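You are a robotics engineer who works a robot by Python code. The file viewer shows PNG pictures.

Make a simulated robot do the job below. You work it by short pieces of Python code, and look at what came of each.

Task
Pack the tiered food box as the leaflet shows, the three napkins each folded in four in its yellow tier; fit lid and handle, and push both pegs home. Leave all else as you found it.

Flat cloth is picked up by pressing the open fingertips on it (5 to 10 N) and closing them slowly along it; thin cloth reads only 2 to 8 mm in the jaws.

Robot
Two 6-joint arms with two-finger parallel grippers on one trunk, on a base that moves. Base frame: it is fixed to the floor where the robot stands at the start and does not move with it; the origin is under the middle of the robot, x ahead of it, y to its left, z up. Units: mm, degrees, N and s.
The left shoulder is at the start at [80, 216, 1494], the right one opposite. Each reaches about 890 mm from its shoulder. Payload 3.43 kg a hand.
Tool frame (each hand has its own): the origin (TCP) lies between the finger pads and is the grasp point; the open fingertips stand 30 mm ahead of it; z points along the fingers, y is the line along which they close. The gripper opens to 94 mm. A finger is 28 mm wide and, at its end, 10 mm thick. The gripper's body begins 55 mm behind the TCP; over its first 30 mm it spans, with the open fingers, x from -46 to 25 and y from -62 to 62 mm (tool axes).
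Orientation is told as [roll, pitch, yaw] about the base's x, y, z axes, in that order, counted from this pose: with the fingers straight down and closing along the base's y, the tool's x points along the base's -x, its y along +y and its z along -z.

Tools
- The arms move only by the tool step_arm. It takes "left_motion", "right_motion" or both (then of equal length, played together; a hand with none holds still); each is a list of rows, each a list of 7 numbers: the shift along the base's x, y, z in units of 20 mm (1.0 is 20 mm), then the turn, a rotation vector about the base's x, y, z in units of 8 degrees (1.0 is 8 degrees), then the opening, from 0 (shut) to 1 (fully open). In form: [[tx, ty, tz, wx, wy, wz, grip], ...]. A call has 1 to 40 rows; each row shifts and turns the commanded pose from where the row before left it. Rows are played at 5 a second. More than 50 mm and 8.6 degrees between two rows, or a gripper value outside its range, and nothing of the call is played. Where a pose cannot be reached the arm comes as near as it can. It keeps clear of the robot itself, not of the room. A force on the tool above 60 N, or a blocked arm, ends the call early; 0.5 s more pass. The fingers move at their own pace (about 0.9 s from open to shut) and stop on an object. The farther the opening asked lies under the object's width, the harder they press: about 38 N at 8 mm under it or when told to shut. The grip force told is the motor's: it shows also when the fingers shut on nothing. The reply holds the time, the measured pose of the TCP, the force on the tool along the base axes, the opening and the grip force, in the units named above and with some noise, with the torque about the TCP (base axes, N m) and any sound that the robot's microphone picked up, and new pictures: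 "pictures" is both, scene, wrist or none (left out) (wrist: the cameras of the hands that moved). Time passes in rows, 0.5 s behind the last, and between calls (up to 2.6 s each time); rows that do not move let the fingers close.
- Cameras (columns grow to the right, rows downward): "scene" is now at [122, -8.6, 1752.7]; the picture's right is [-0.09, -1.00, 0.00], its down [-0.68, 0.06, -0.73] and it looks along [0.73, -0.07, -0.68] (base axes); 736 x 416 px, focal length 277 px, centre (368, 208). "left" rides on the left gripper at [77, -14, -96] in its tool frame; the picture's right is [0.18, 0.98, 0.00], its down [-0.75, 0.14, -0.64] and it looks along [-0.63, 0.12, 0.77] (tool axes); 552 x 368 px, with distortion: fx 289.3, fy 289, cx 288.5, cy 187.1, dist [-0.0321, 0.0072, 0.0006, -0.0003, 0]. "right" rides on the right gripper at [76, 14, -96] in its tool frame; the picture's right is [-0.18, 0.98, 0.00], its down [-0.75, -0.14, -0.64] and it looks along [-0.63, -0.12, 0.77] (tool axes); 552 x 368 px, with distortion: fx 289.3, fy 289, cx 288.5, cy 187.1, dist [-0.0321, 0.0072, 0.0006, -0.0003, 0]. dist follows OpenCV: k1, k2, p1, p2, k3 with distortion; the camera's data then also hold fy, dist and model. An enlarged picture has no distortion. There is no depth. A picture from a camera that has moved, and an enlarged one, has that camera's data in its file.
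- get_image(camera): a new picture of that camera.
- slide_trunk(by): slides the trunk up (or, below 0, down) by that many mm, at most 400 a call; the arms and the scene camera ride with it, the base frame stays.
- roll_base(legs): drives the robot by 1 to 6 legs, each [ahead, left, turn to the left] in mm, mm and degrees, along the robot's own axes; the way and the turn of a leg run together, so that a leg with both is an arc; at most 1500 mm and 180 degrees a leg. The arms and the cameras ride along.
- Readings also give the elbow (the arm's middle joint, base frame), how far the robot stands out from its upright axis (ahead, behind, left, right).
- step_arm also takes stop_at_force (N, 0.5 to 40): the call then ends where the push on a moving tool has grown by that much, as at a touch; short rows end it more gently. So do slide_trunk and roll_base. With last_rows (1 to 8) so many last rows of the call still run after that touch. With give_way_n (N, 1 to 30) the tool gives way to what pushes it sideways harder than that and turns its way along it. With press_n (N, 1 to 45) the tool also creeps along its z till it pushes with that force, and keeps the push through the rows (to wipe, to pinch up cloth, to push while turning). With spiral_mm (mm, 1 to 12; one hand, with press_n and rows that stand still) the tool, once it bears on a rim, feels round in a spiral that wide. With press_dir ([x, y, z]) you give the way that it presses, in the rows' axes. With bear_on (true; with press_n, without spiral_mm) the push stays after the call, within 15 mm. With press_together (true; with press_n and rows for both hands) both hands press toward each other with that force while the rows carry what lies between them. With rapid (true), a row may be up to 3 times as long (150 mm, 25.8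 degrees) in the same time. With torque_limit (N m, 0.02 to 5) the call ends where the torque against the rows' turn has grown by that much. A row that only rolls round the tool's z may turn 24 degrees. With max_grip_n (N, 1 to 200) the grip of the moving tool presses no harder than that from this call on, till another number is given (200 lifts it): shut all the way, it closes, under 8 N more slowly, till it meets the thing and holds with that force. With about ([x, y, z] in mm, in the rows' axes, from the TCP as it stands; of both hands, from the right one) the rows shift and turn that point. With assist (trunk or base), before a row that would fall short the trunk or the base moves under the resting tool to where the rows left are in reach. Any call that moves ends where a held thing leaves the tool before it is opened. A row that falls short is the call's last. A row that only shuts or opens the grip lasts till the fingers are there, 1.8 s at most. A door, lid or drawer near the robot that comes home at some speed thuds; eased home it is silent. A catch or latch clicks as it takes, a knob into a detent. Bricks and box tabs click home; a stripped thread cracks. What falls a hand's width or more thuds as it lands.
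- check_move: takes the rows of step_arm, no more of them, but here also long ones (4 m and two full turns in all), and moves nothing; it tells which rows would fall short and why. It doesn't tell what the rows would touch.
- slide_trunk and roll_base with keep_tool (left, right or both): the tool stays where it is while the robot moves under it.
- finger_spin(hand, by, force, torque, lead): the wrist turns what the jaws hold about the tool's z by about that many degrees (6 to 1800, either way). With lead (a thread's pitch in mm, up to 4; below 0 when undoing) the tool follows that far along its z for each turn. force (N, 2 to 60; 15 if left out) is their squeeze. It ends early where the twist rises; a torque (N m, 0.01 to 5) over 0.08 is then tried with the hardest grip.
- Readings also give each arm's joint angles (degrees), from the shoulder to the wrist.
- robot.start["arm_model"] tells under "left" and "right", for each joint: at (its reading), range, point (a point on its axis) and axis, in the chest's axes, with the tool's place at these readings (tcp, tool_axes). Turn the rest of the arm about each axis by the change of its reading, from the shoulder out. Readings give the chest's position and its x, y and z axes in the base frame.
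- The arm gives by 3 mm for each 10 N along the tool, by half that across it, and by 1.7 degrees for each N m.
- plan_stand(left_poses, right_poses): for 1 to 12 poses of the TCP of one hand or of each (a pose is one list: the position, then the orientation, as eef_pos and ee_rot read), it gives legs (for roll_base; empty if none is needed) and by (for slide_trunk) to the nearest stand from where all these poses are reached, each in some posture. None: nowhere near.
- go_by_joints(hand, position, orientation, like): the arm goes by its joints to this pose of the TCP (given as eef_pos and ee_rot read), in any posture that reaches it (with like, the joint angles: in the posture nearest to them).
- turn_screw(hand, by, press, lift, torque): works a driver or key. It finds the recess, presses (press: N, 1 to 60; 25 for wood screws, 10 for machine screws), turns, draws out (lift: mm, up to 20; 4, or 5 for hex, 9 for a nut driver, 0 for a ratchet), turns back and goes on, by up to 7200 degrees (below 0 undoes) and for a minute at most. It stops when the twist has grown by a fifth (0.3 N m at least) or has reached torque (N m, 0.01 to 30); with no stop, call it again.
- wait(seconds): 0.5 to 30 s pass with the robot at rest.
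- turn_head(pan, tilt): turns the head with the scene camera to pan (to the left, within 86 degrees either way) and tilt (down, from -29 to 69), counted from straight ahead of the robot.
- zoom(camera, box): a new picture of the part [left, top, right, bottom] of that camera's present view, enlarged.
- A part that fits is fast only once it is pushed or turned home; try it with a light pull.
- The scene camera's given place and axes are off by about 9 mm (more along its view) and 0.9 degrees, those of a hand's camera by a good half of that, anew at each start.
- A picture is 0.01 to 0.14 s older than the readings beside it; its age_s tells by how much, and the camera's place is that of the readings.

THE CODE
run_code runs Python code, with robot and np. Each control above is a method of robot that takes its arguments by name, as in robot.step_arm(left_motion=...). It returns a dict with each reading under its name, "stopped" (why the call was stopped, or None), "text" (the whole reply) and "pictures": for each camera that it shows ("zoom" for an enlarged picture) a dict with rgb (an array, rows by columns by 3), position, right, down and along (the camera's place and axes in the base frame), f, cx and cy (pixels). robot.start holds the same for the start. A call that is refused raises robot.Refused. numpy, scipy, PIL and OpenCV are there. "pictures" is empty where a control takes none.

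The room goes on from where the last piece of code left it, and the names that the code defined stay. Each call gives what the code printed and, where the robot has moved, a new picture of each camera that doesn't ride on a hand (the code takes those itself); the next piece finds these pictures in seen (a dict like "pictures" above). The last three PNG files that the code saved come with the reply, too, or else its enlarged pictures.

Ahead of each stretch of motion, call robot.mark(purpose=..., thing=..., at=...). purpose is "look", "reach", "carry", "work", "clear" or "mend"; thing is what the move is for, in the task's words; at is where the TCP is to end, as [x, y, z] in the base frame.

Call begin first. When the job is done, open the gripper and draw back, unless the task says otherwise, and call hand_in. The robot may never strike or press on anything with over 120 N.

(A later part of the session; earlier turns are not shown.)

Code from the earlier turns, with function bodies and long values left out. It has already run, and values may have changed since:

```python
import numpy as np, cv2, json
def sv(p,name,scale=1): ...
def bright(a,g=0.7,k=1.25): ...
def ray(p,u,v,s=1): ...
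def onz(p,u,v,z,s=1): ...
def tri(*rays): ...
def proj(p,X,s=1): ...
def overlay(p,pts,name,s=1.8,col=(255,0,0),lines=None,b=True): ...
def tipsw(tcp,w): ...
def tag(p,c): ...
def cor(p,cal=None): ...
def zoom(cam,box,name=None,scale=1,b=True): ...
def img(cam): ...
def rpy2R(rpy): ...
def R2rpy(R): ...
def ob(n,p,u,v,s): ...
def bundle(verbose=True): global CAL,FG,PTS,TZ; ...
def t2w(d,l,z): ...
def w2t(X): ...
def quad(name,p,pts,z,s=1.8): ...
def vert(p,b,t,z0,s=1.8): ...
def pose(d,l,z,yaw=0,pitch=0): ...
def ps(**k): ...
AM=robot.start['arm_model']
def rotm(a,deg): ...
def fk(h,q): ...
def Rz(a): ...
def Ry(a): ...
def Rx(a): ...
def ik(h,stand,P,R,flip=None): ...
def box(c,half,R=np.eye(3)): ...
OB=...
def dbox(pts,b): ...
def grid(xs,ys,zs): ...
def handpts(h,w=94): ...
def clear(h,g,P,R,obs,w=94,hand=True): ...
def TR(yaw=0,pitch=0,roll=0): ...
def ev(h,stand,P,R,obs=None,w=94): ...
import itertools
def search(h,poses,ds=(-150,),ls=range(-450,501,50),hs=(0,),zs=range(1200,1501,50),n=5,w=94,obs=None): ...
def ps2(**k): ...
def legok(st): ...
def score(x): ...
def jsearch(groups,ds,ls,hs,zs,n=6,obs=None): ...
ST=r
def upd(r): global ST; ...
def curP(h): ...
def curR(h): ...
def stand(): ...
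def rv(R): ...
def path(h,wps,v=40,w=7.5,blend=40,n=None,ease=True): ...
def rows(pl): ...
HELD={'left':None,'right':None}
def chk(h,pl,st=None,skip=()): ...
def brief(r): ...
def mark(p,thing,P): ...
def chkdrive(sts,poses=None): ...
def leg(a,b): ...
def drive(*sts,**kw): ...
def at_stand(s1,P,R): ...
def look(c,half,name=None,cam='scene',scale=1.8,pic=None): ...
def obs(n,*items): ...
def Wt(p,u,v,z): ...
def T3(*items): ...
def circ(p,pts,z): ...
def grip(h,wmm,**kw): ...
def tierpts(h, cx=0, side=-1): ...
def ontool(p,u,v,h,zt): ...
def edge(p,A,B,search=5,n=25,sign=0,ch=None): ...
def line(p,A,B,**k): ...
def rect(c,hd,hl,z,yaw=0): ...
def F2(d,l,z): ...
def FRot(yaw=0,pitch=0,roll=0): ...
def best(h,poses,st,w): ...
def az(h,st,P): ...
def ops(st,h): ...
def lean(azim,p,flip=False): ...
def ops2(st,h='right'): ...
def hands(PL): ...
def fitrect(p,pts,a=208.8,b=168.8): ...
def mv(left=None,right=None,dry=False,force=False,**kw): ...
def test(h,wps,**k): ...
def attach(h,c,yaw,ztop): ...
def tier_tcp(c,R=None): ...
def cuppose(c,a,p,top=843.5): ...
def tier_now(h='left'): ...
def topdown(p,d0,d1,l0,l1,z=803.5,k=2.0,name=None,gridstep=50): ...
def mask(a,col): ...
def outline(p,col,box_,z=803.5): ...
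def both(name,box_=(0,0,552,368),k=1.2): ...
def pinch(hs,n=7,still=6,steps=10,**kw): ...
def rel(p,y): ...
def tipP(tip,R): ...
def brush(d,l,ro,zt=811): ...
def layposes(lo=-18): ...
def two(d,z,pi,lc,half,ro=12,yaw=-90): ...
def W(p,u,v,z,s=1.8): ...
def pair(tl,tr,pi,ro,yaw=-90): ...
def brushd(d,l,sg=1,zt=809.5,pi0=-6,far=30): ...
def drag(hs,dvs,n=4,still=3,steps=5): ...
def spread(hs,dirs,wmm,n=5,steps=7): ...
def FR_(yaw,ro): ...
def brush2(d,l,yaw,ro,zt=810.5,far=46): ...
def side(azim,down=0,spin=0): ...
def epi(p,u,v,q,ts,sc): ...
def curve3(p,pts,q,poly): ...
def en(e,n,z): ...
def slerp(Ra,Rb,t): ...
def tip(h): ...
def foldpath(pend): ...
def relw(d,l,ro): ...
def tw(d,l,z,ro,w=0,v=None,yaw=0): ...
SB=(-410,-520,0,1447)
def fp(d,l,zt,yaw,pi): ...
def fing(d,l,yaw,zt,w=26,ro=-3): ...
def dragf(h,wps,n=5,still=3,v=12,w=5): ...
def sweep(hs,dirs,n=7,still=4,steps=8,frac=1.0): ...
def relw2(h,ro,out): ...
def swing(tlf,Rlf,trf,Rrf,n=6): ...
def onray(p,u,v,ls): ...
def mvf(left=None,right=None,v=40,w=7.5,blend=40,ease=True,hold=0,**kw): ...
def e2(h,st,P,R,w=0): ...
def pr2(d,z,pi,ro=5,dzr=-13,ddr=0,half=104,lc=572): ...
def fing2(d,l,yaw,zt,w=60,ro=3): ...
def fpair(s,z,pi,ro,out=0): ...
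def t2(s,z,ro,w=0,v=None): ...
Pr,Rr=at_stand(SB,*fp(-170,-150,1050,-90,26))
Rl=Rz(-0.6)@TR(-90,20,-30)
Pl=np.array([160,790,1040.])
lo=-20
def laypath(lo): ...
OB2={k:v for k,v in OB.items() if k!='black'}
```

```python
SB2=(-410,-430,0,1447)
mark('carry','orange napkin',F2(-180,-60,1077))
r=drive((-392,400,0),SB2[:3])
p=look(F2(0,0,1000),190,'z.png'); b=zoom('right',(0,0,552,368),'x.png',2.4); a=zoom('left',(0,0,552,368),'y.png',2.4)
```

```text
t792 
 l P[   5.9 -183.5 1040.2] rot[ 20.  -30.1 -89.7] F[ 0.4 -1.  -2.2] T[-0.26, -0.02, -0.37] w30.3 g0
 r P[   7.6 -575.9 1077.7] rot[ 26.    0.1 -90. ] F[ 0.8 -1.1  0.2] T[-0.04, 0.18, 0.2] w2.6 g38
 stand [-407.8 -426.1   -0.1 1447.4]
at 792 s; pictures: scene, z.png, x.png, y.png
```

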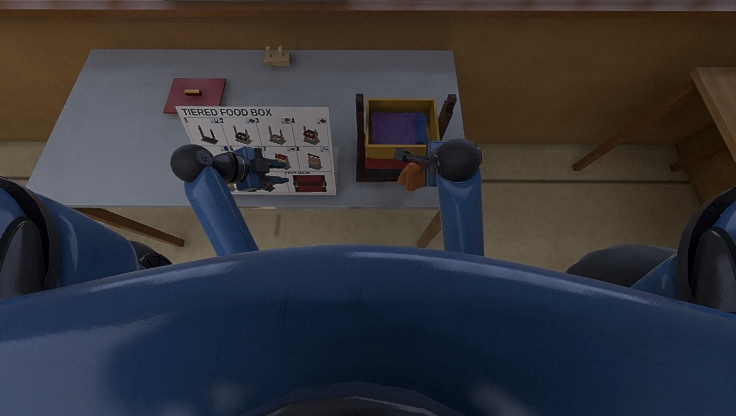

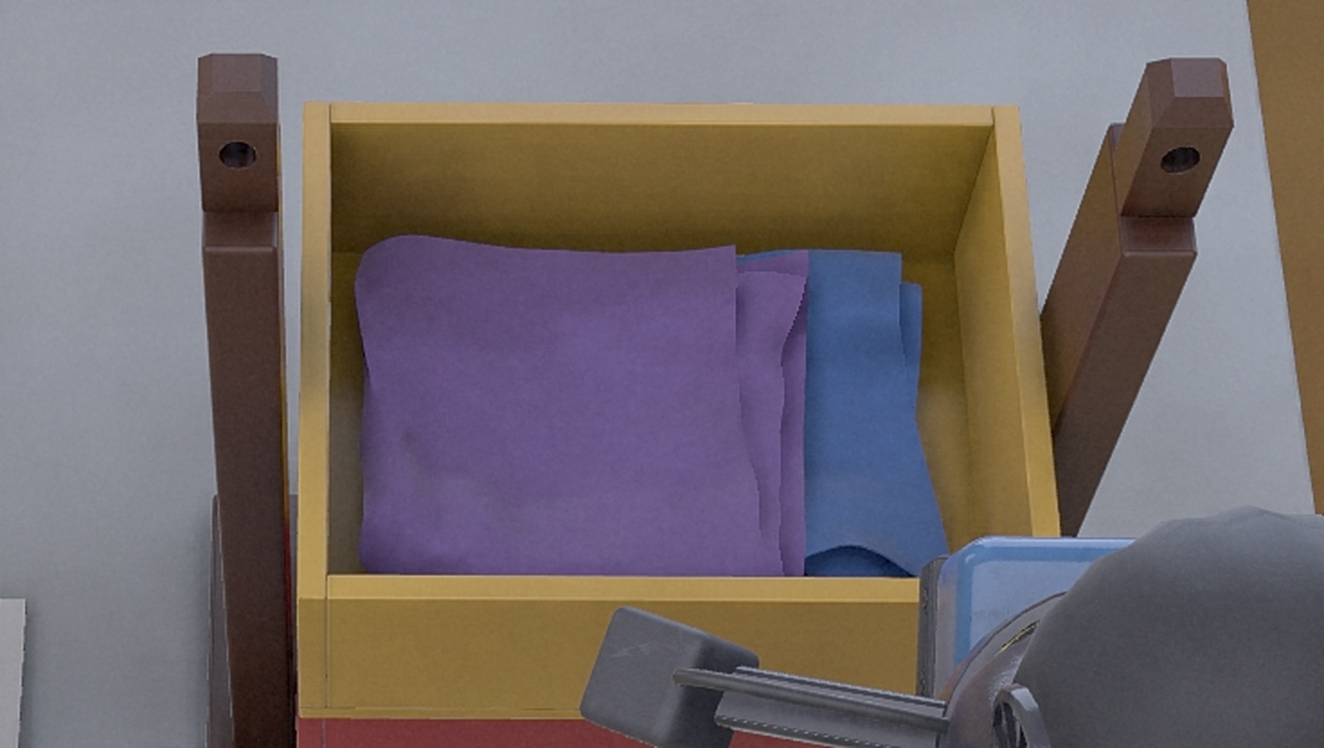

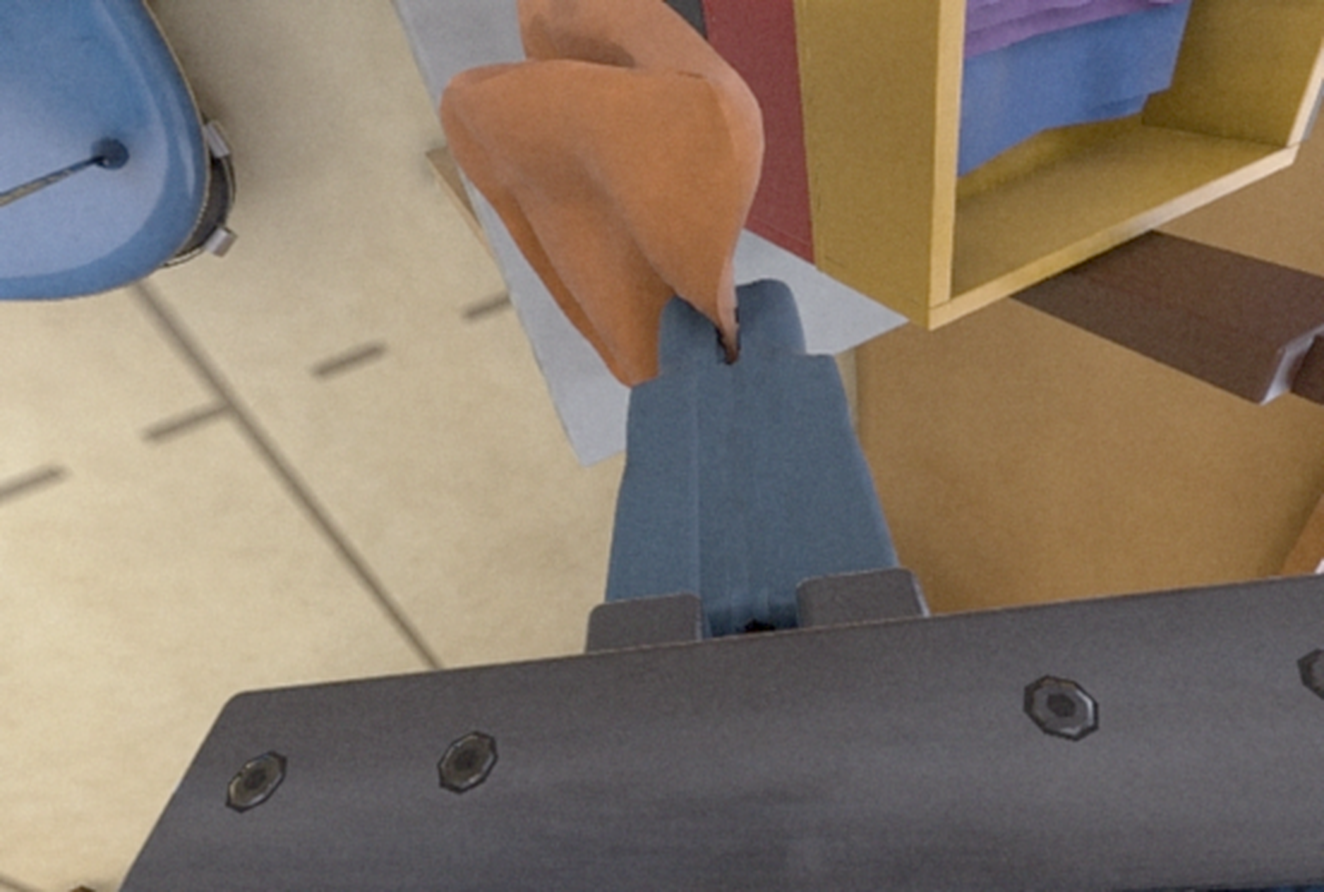

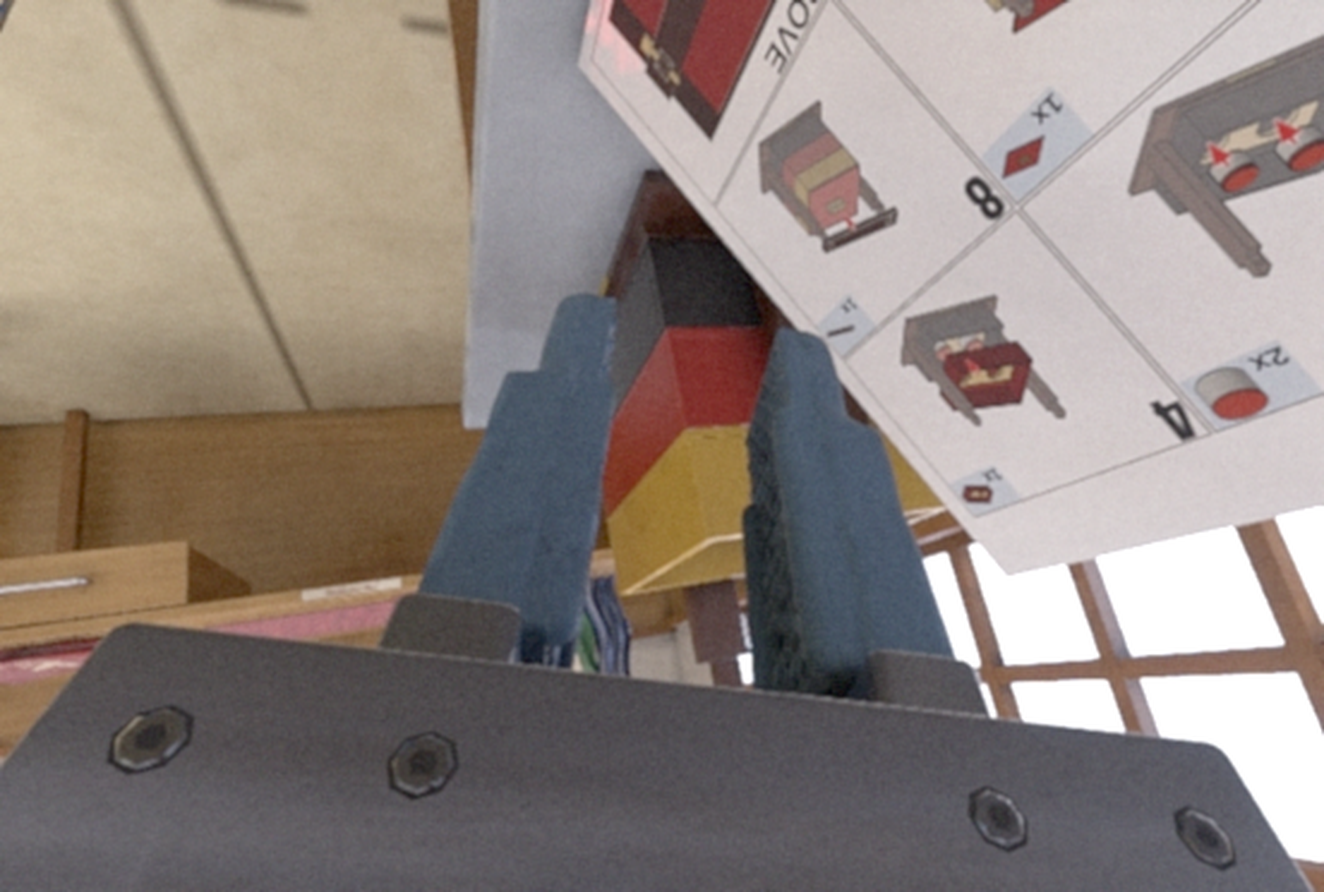

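```python
lo=-20; LP=laypath(lo)
mark('carry','orange napkin',LP[-1][0])
RW=[(*fp(-140,-35,1100,-90,30),0)]+[(*x,0) for x in LP[1:6]]
r=mv(right=RW,v=20,w=5,blend=20,skip=('black',))
p=look(F2(20,0,1000),170,'z.png'); b=zoom('right',(0,0,552,368),'x.png',2.4)
```

```text
right rows 26 clear (44, 'tenR', 24) margin 3 D 600 qend [-12.0, 28.0, 0.0, 90.0, -5.0, -95.0, 100.0]
t798 
 l P[   5.6 -184.5 1040.5] rot[ 20.  -30.1 -89.7] F[-0.4 -0.4 -1.1] T[-0.27, -0.03, -0.31] w30.3 g0
 r P[ 245.4 -539.3 1075.1] rot[ 24.1   0.1 -89.6] F[ 2. -1.  1.] T[0.15, 0.25, 0.29] w2.6 g38
 stand [-408.2 -427.4   -0.1 1447.4] ["right joints allow a turn about the tool's z of: [70.0, -270.0]"]
at 798 s; pictures: scene, z.png, x.png
```

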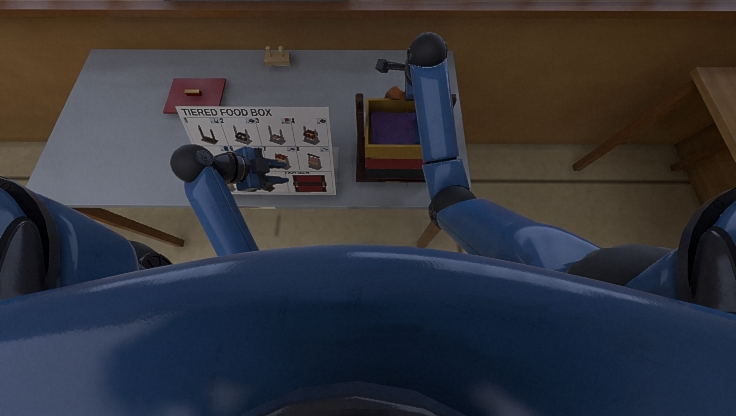

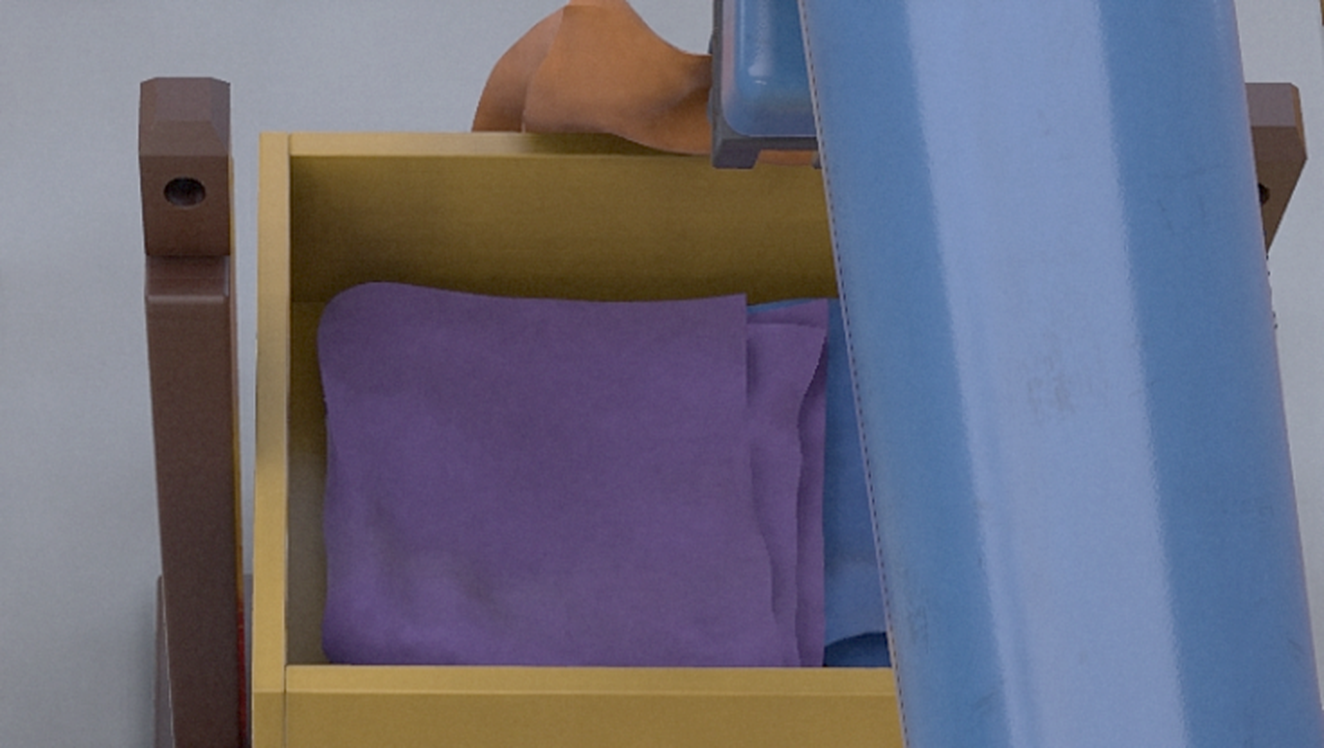

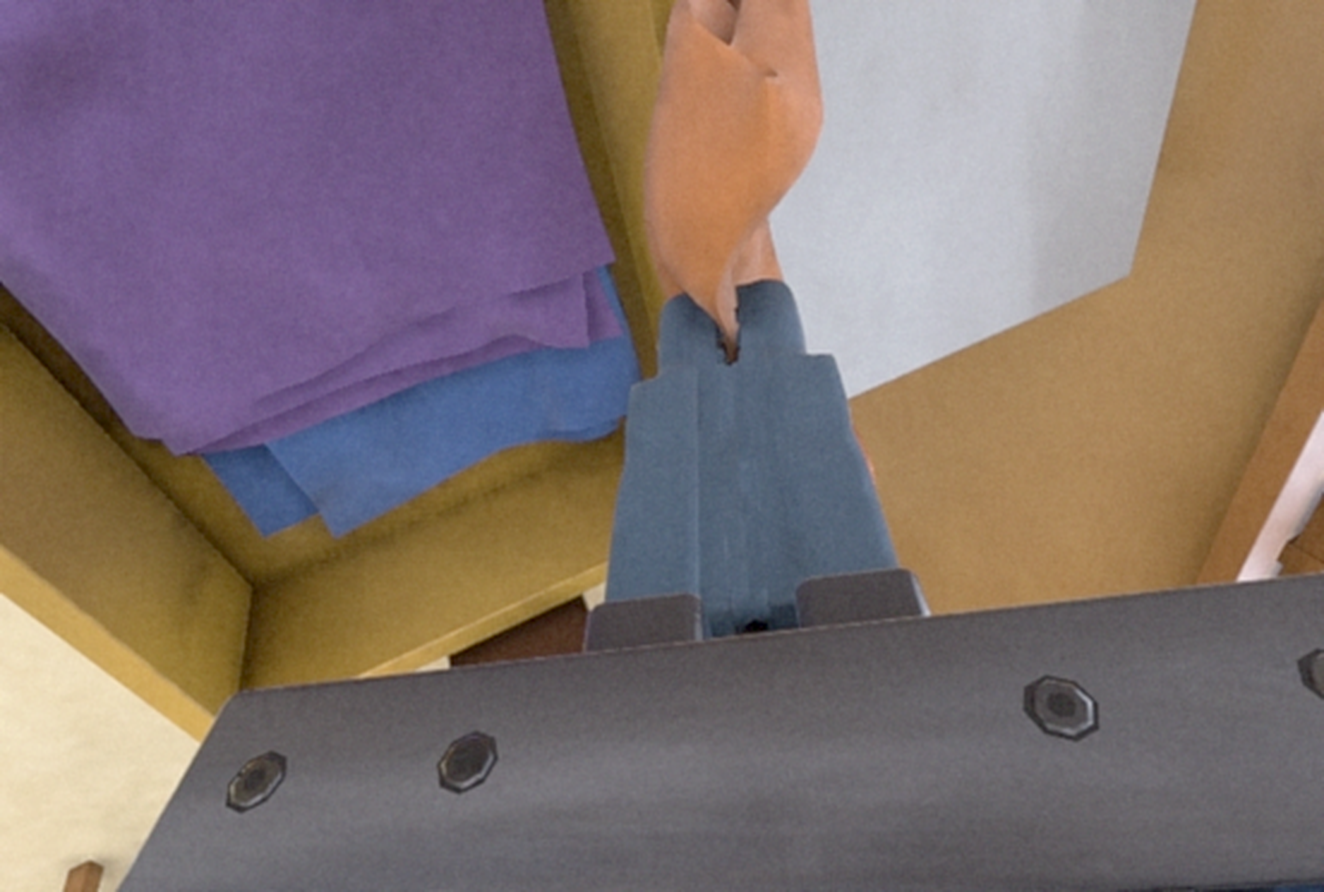

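```python
RW=[(*fp(25,lo,1036,-90,24),0),(*fp(-8,lo,1024,-90,24),0)]
r=mv(right=RW,v=9,w=5,blend=15,skip=('black',),quiet=True)
p=look(F2(20,0,1000),170,'z.png'); b=zoom('right',(0,0,552,368),'x.png',2.4)
```

```text
t800 
 l P[   5.7 -184.4 1040.5] rot[ 20.  -30.1 -89.7] F[-0.2 -0.6 -1. ] T[-0.26, -0.01, -0.32] w30.3 g0
 r P[ 168.3 -538.1 1051.6] rot[ 24.1   0.1 -90.1] F[1.7 1.2 0. ] T[-0.15, 0.22, 0.12] w2.6 g38
 stand [-408.1 -427.3   -0.1 1447.4] ["right joints allow a turn about the tool's z of: [70.0, -270.0]"]
at 801 s; pictures: scene, z.png, x.png
```

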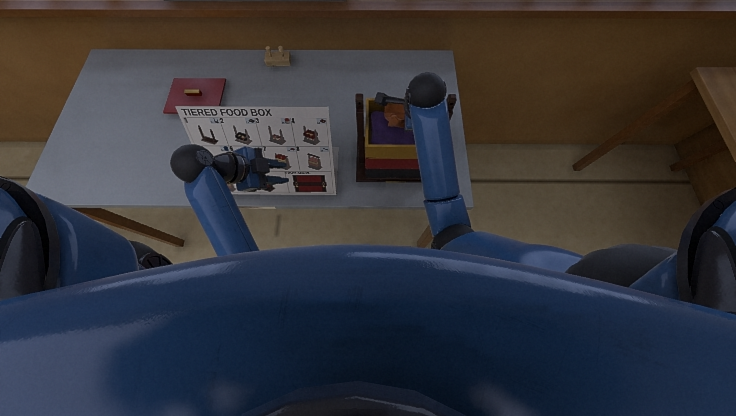

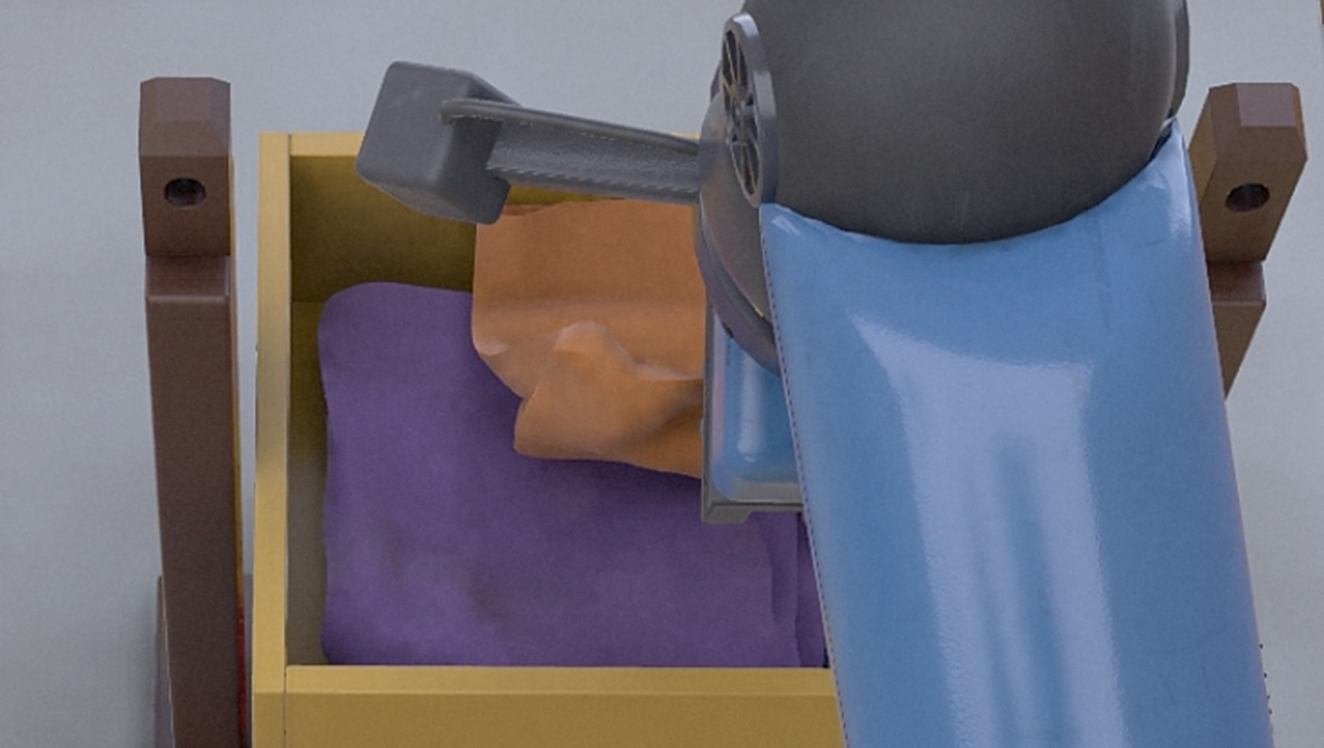

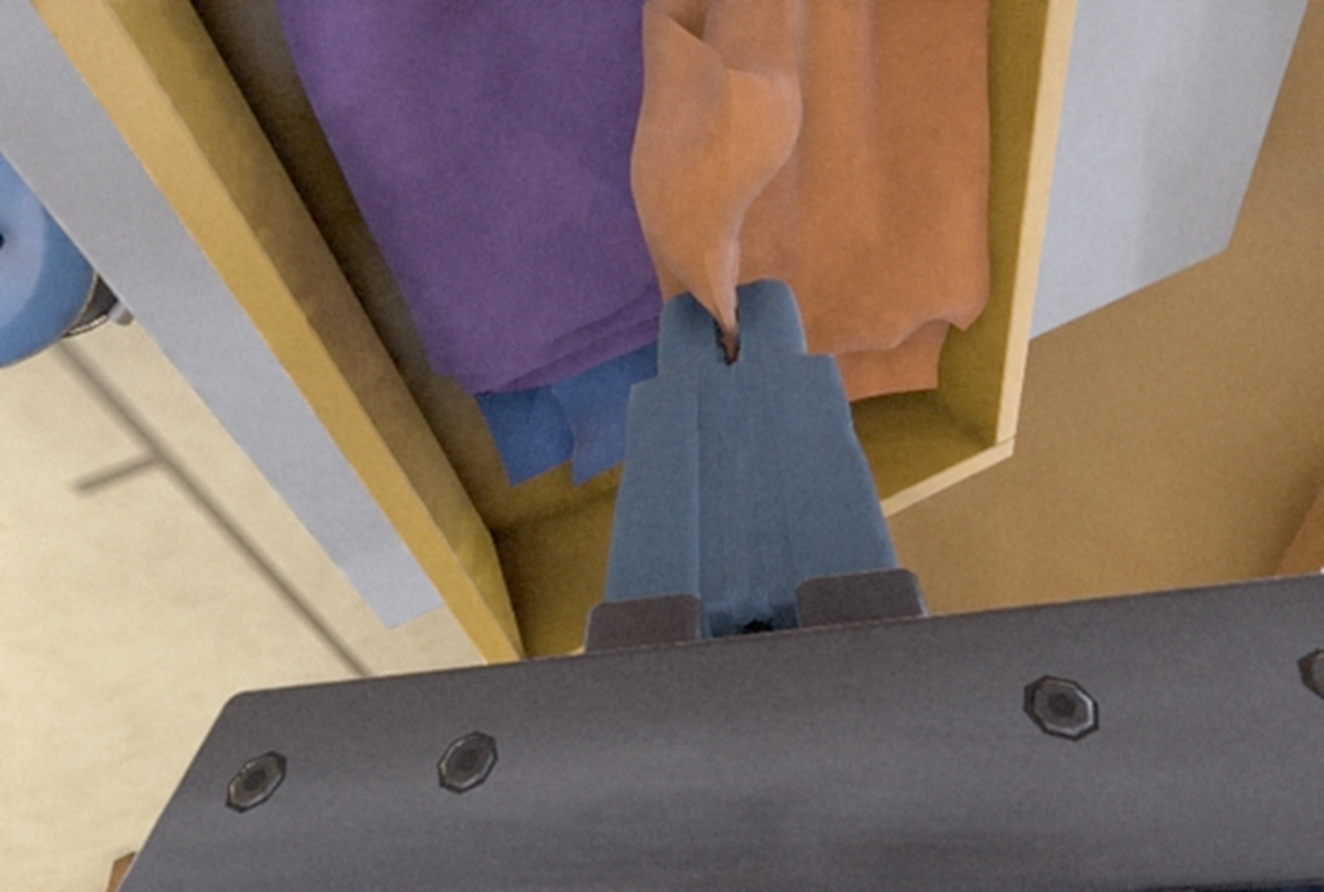

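```python
RW=[(*fp(-28,lo,1008,-90,22),0),(*fp(-35,lo,995,-90,20),0,5)]
r=mv(right=RW,v=8,w=5,blend=10,skip=('black',),quiet=True)
p=look(F2(20,0,1000),170,'z.png'); b=zoom('right',(0,0,552,368),'x.png',2.4)
```

```text
t803 
 l P[   5.8 -184.4 1040.4] rot[ 20.  -30.1 -89.7] F[-0.3 -0.4 -0.9] T[-0.27, -0.0, -0.32] w30.3 g0
 r P[ 143.9 -537.4 1023.5] rot[ 19.8  -0.1 -89.7] F[1.3 0.  0.8] T[-0.21, 0.28, 0.3] w2.6 g37
 stand [-408.  -427.3   -0.1 1447.4] ["right joints allow a turn about the tool's z of: [70.0, -270.0]"]
at 803 s; pictures: scene, z.png, x.png
```

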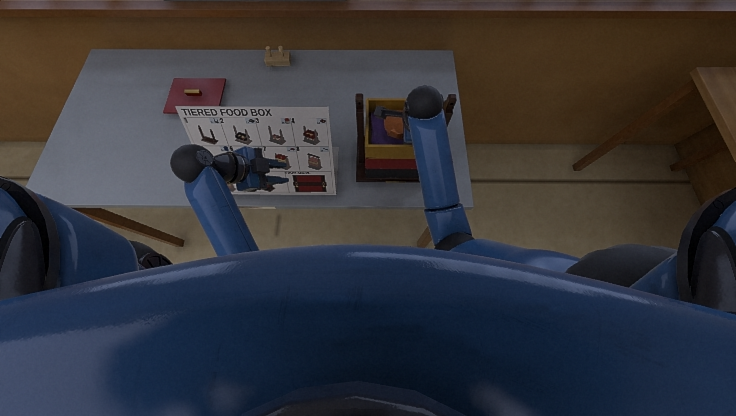

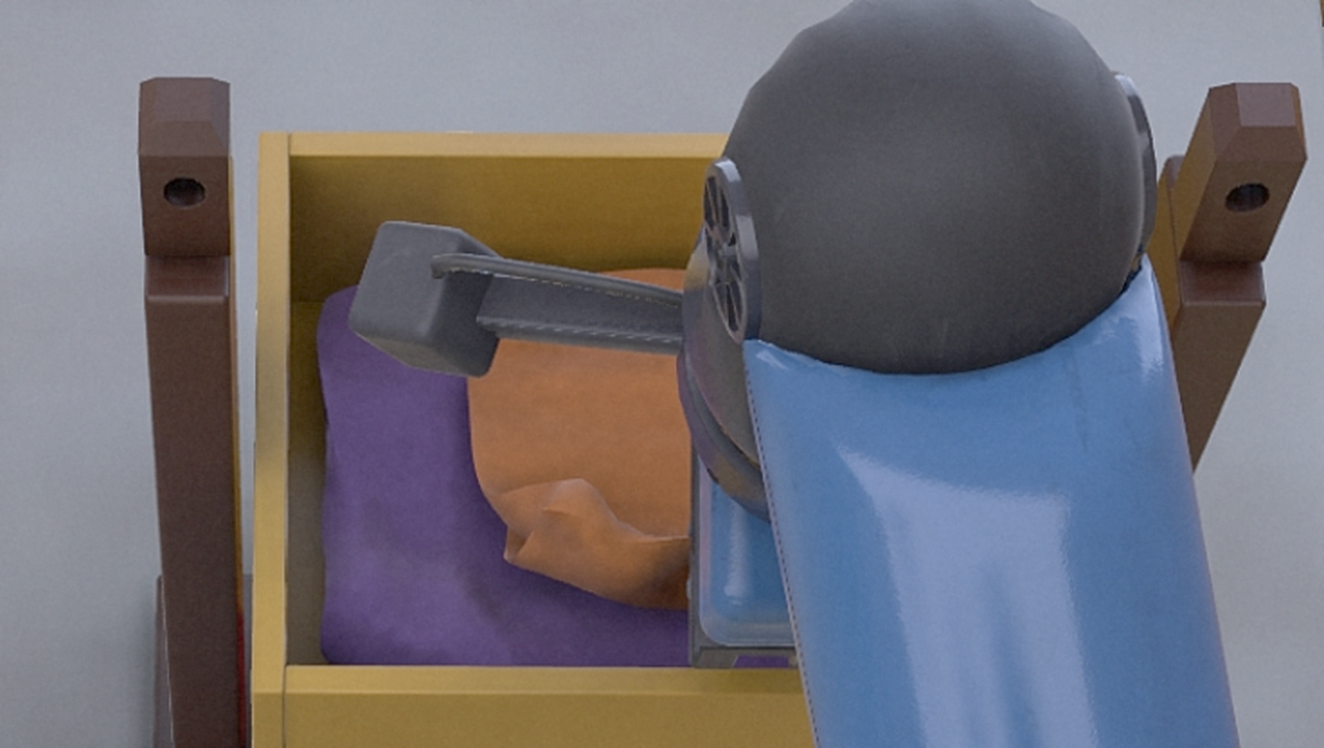

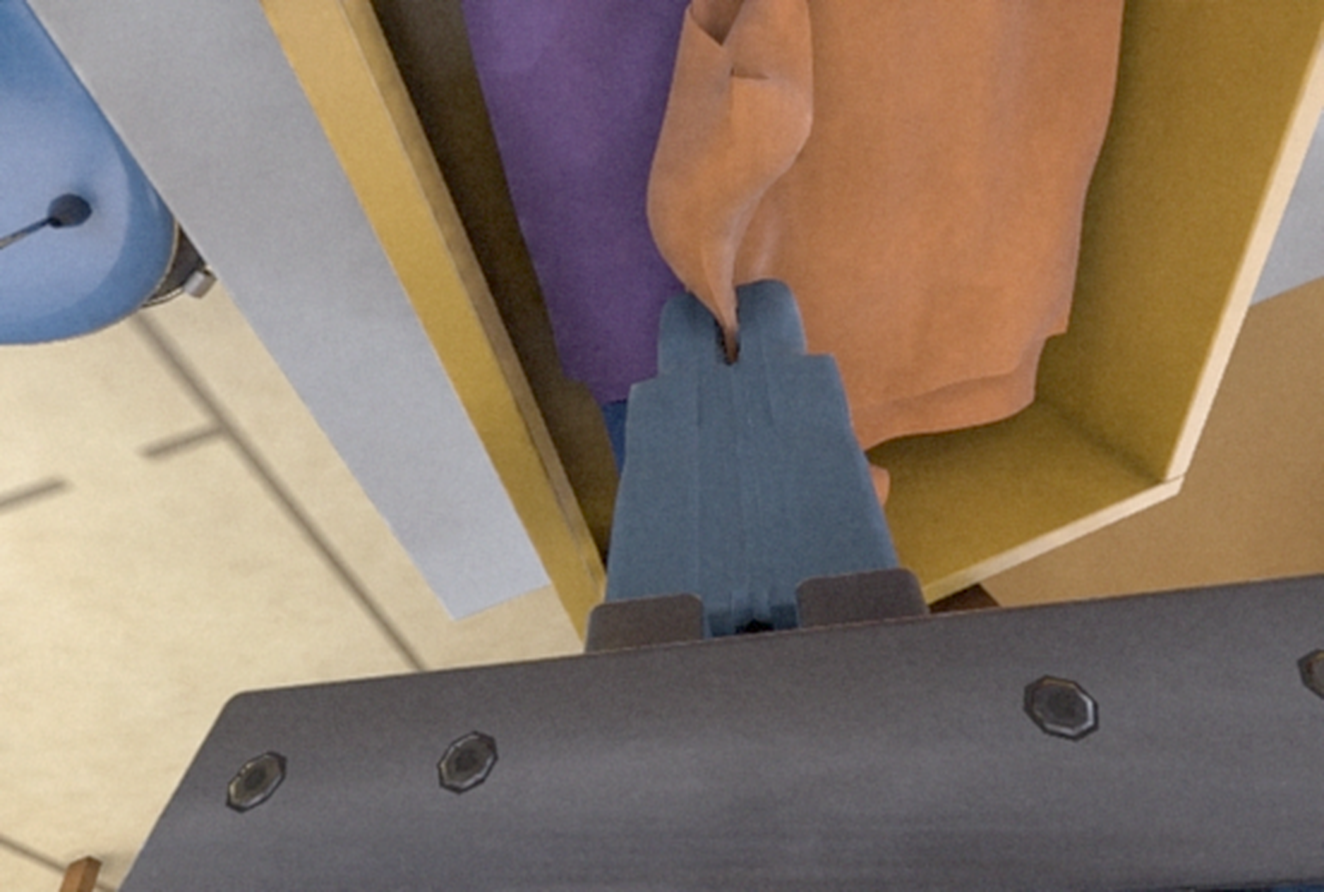

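```python
RW=[(*fp(-37,lo,994,-90,19),8,1.5),(*fp(-43,lo,996,-90,17),14,3),(*fp(-50,lo,1010,-90,17),16,5),(*fp(-60,lo,1032,-90,20),16,8),(*fp(-66,lo,1075,-90,26),18,14)]
mark('clear','orange napkin',RW[-1][0])
r=mv(right=RW,v=8,w=5,blend=5,skip=('black',),quiet=True)
p=look(F2(20,0,1000),170,'z.png'); b=zoom('right',(0,0,552,368),'x.png',2.4)
```

```text
t806 
 l P[   5.7 -184.4 1040.5] rot[ 20.  -30.1 -89.7] F[-0.3 -0.4 -0.9] T[-0.27, -0.0, -0.32] w30.3 g0
 r P[ 108.5 -538.1 1102.2] rot[ 25.9   0.  -89.7] F[ 1.1  0.8 -1.4] T[-0.22, 0.05, -0.04] w17.0 g0
 stand [-408.1 -427.3   -0.1 1447.4] ["right joints allow a turn about the tool's z of: [70.0, -270.0]"]
at 806 s; pictures: scene, z.png, x.png
```

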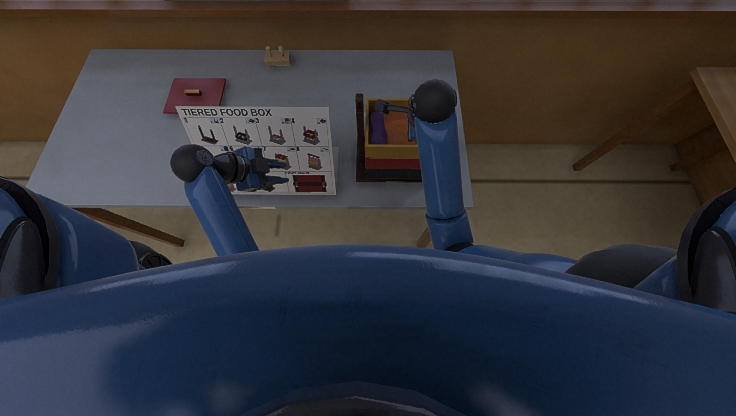

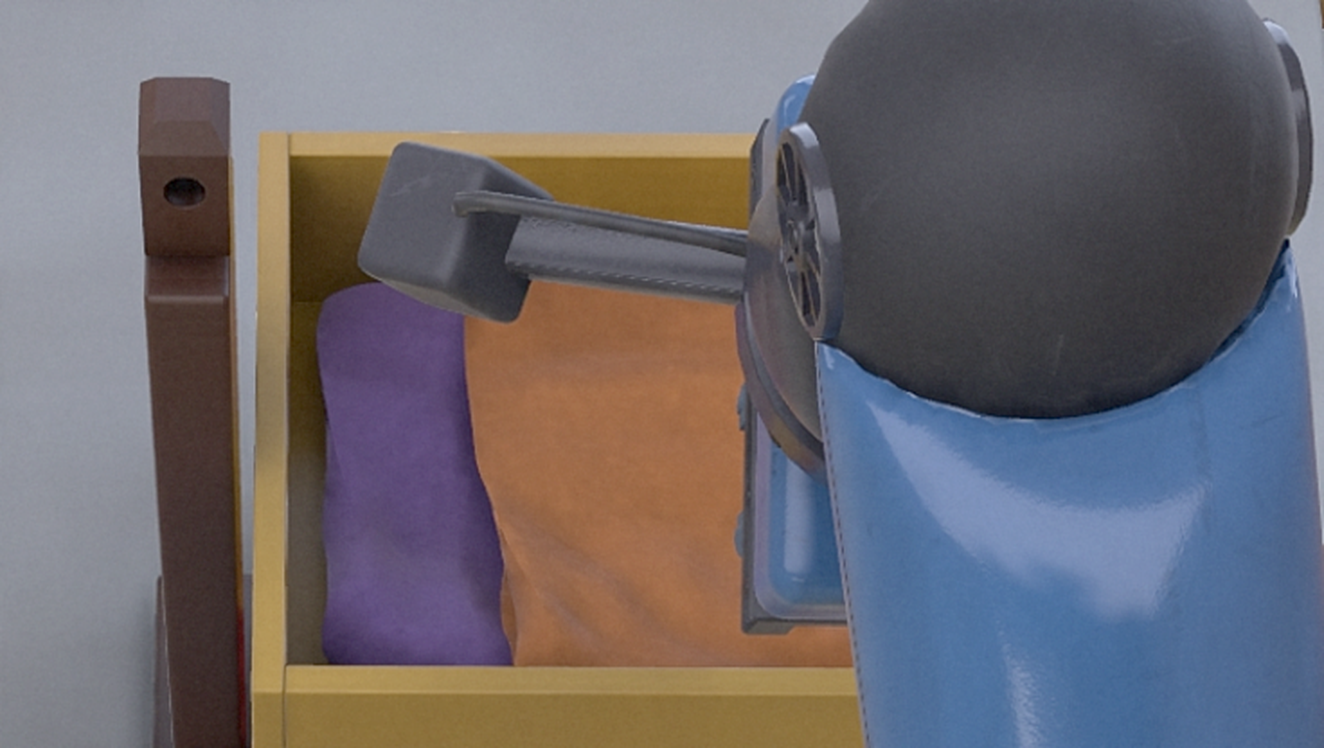

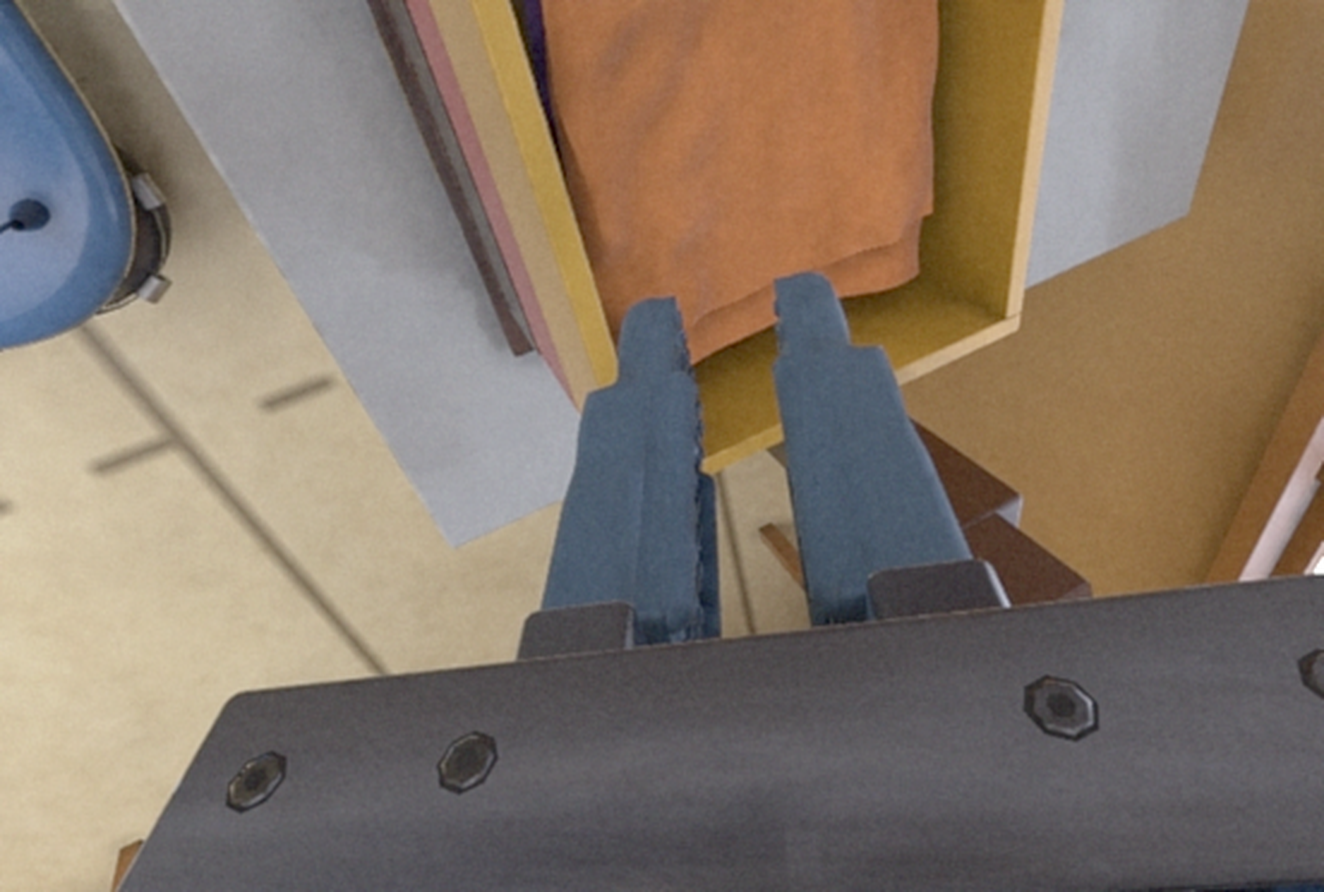

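```python
import time
t0=time.time()
HC=np.array([298,-69.3,0]); LC=np.array([461,263,0])
def hpose(ro,yaw=-90,dz=0,dl=0):
    R=TR(yaw,0,ro); return tipP(HC+[0,dl,804.5+11*abs(np.sin(np.radians(ro)))+dz],R),R
def lpose(pi,dz=0,C=LC,z0=816):
    R=TR(0,pi,0); return tipP(C+[0,0,z0+11*abs(np.sin(np.radians(pi)))+dz],R),R
gH=[('h%d'%ro,'left',*hpose(ro),60) for ro in(0,-15,-25,-35,-45)]
print('handle left')
o=jsearch([gH],(-140,-170,-200,-240),range(-100,551,50),(0,-20,-40,-60,-75),(1300,1350,1400,1447,1494),n=12)
print(time.time()-t0)
```

```text
handle left
   (28, (-140, 300, -40, 1300), [('h-25', 28, 'table', 29, 530)])
   (28, (-140, 300, -60, 1300), [('h-25', 28, 'table', 25, 466)])
   (28, (-140, 350, -40, 1300), [('h-25', 28, 'table', 33, 568)])
   (28, (-140, 350, -60, 1300), [('h-25', 28, 'table', 27, 501)])
   (28, (-140, 350, -75, 1300), [('h-25', 28, 'table', 24, 458)])
   (28, (-140, 400, -40, 1300), [('h-25', 28, 'table', 39, 607)])
   (28, (-140, 400, -60, 1300), [('h-25', 28, 'table', 31, 538)])
   (28, (-140, 400, -60, 1350), [('h-25', 28, 'table', 39, 565)])
   (28, (-140, 400, -75, 1300), [('h-25', 28, 'table', 27, 492)])
   (28, (-170, 400, -60, 1300), [('h-25', 28, 'table', 31, 550)])
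   (27, (-170, 350, -60, 1300), [('h-25', 27, 'leaf', 27, 514)])
   (27, (-170, 400, -75, 1300), [('h-25', 27, 'leaf', 27, 506)])
1.6746912002563477
at 806 s; pictures: none, as the robot has not moved
```

```python
OBn={k:v for k,v in OB.items() if k!='table'}
res=[]
for st in itertools.product((-150,-180,-210),range(300,561,50),(-25,-35,-45,-60),(1300,1350,1400,1447)):
    if not legok(st): continue
    bh=max([(min(score(ev('left',st,*hpose(ro,dz=dz),OBn,60)) for dz in(0,50)),ro) for ro in(-15,-25,-35,-45)])
    if bh[0]<15: continue
    bl=max([(min(score(ev('right',st,*lpose(pi,dz=dz),OBn,75)) for dz in(0,50)),pi) for pi in(20,30,40)])
    res.append((min(bh[0],bl[0]),st,bh,bl))
res.sort(key=lambda x:-x[0])
for x in res[:14]: print(x)
```

```text
(33, (-150, 300, -25, 1350), (33, -45), (36, 40))
(33, (-150, 300, -25, 1400), (33, -45), (44, 40))
(33, (-150, 300, -35, 1300), (33, -45), (39, 40))
(33, (-150, 300, -35, 1350), (33, -45), (48, 40))
(33, (-150, 300, -45, 1300), (33, -45), (54, 40))
(33, (-150, 350, -25, 1300), (33, -45), (46, 40))
(33, (-150, 350, -25, 1350), (33, -45), (53, 40))
(33, (-150, 350, -25, 1400), (33, -45), (60, 40))
(33, (-150, 350, -35, 1300), (33, -45), (57, 40))
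(33, (-150, 350, -35, 1350), (33, -45), (63, 40))
(33, (-150, 350, -35, 1400), (33, -45), (39, 40))
(33, (-150, 350, -45, 1300), (33, -35), (69, 40))
(33, (-150, 350, -45, 1350), (33, -45), (39, 40))
(33, (-150, 400, -25, 1300), (33, -45), (67, 40))
at 806 s; pictures: none, as the robot has not moved
```

```python
def hplace(ro,yaw=-90,dd=0,dz=0):
    R=FRot(0,0)@np.linalg.inv(TR(0,0,0))@TR(yaw,0,ro); return tipP(F2(dd,0,1078+2+11*abs(np.sin(np.radians(ro)))+dz),R),R
def lplace(pi,dd=0,dz=0):
    R=FRot(0,pi); return tipP(F2(dd,0,1024+11*abs(np.sin(np.radians(pi)))+dz),R),R
res=[]
OBp={k:v for k,v in OB.items() if k not in('table','black')}
for ro in (-15,-25,-35):
  res=[]
  for st in itertools.product((-350,-400,-450,-500),range(-650,-249,50),(0,-15,-30),(1400,1447,1494)):
    if not legok(st): continue
    bh=min(score(ev('left',st,*hplace(ro,dd=dd,dz=dz),OBp,50)) for dd,dz in((0,0),(0,55),(-60,55)))
    if bh<5: continue
    bl=min(score(ev('right',st,*lplace(35,dd=dd,dz=dz),OBp,60)) for dd,dz in((0,0),(0,30),(-190,30)))
    res.append((min(bh,bl),st,bh,bl))
  res.sort(key=lambda x:-x[0]); print(ro)
  for x in res[:6]: print('  ',x)
print(robot.start['arm_model']['left']['range'] if 'range' in robot.start['arm_model']['left'] else AM['left']['range']); print([ (k,ST[k]) for k in ST if 'trunk' in k]); print(r['text'])
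```

```text
-15
   (36, (-450, -250, -15, 1494), 36, 60)
   (30, (-450, -350, 0, 1494), 30, 42)
   (24, (-500, -250, -30, 1494), 24, 60)
   (21, (-400, -300, 0, 1494), 30, 21)
   (21, (-400, -250, -15, 1494), 21, 45)
   (21, (-500, -450, 0, 1494), 21, 60)
-25
   (27, (-400, -250, -15, 1494), 27, 45)
   (27, (-450, -400, 0, 1494), 27, 48)
   (27, (-450, -350, 0, 1494), 27, 42)
   (27, (-450, -300, -15, 1494), 27, 60)
   (27, (-450, -250, -15, 1447), 27, 48)
   (27, (-450, -250, -15, 1494), 27, 60)
-35
   (7, (-350, -450, 0, 1494), 7, 24)
   (7, (-350, -400, 0, 1494), 7, 15)
   (7, (-350, -400, -15, 1494), 7, 33)
   (7, (-350, -350, -15, 1494), 7, 27)
   (7, (-350, -350, -30, 1494), 7, 48)
   (7, (-350, -300, -15, 1494), 7, 24)
[[-107.0, 107.0], [-66.0, 124.0], [0.0, 0.0], [2.0, 147.0], [-164.0, 164.0], [-115.0, 115.0], [-172.0, 172.0]]
[('trunk travel left (down, up)', [-779.0, 61.0])]
time_s: 806.3
left_eef_pos: [533.8, -436.7, 1040.5]
left_ee_rot: [20.0, -30.1, -77.4]
left_contact_force: [-0.2, -0.5, -0.9]
left_ft_torque: [-0.26, -0.06, -0.32]
left_grip_width: 30.3
left_grip_force: 0.0
left_joint angles: [25.3, -6.5, 0.0, 126.0, 36.8, -107.7, -94.2]
left_elbow: [210.0, -537.0, 1083.0]
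right_eef_pos: [709.5, -760.4, 1102.2]
right_ee_rot: [25.9, 0.0, -77.4]
right_contact_force: [0.9, 1.0, -1.4]
right_ft_torque: [-0.23, 0.0, -0.04]
right_grip_width: 17.0
right_grip_force: 0.0
right_joint angles: [-16.8, 10.8, 0.0, 121.9, -7.5, -107.6, 102.5]
right_elbow: [396.0, -905.0, 1099.0]
right joints allow a turn about the tool's z of: [70.0, -270.0]
trunk travel left (down, up): [-779.0, 61.0]
robot x, y, heading: [183.6, -762.1, 12.1]
stands out: [550.0, 340.0, 400.0, 380.0]
chest position: [181.2, -762.1, 1447.4]
chest axes: [[0.9774, 0.2114, -0.0001], [-0.2114, 0.9774, 0.0], [0.0001, 0.0001, 1.0]]
head pan, tilt: [-0.1, 68.8]
at 806 s; pictures: none, as the robot has not moved
```

```python
res=[]
for st in itertools.product((-150,-175),range(280,521,30),(-25,-32,-40,-48,-55),(1275,1300,1325,1350,1375,1400)):
    bh=min(score(ev('left',st,*hpose(-25,dz=dz,dl=dl),OBn,62)) for dz,dl in((0,0),(50,0),(60,150),(60,300)))
    if bh<15: continue
    bl=min(score(ev('right',st,*lpose(35,dz=dz),OBn,75)) for dz in(0,50))
    res.append((min(bh,bl),st,bh,bl,ev('left',st,*hpose(-25),OBn,62)['k']))
res.sort(key=lambda x:-x[0]-x[3]/100)
for x in res[:24]: print(x)
```

```text
(21, (-150, 520, -55, 1275), 21, 45, 'leafback')
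(20, (-150, 430, -55, 1300), 20, 31, 'leafback')
(19, (-150, 490, -48, 1275), 19, 95, 'leafback')
(19, (-150, 520, -48, 1275), 19, 91, 'leaf')
(19, (-150, 460, -55, 1300), 19, 31, 'leafback')
(19, (-150, 490, -55, 1300), 19, 29, 'leafback')
(19, (-150, 520, -55, 1300), 19, 25, 'leaf')
(18, (-150, 400, -48, 1300), 18, 69, 'leafback')
(18, (-150, 400, -55, 1300), 18, 27, 'leafback')
(17, (-150, 490, -40, 1275), 17, 110, 'leaf')
(17, (-150, 460, -48, 1300), 17, 75, 'leaf')
(17, (-150, 490, -48, 1300), 17, 75, 'leaf')
(17, (-150, 430, -48, 1300), 17, 73, 'leafback')
(17, (-150, 490, -48, 1325), 17, 51, 'leaf')
(17, (-150, 490, -48, 1350), 17, 27, 'leaf')
(16, (-150, 460, -40, 1275), 16, 99, 'leaf')
(15, (-150, 460, -40, 1325), 15, 101, 'leaf')
(15, (-150, 460, -40, 1300), 15, 100, 'leaf')
(15, (-150, 460, -48, 1275), 15, 97, 'leafback')
(15, (-150, 430, -40, 1275), 15, 88, 'leafback')
(15, (-150, 400, -40, 1300), 15, 79, 'leaf')
(15, (-150, 370, -40, 1300), 15, 68, 'leaf')
(15, (-150, 370, -48, 1300), 15, 61, 'leafback')
(15, (-150, 340, -40, 1300), 15, 58, 'leaf')
at 806 s; pictures: none, as the robot has not moved
```

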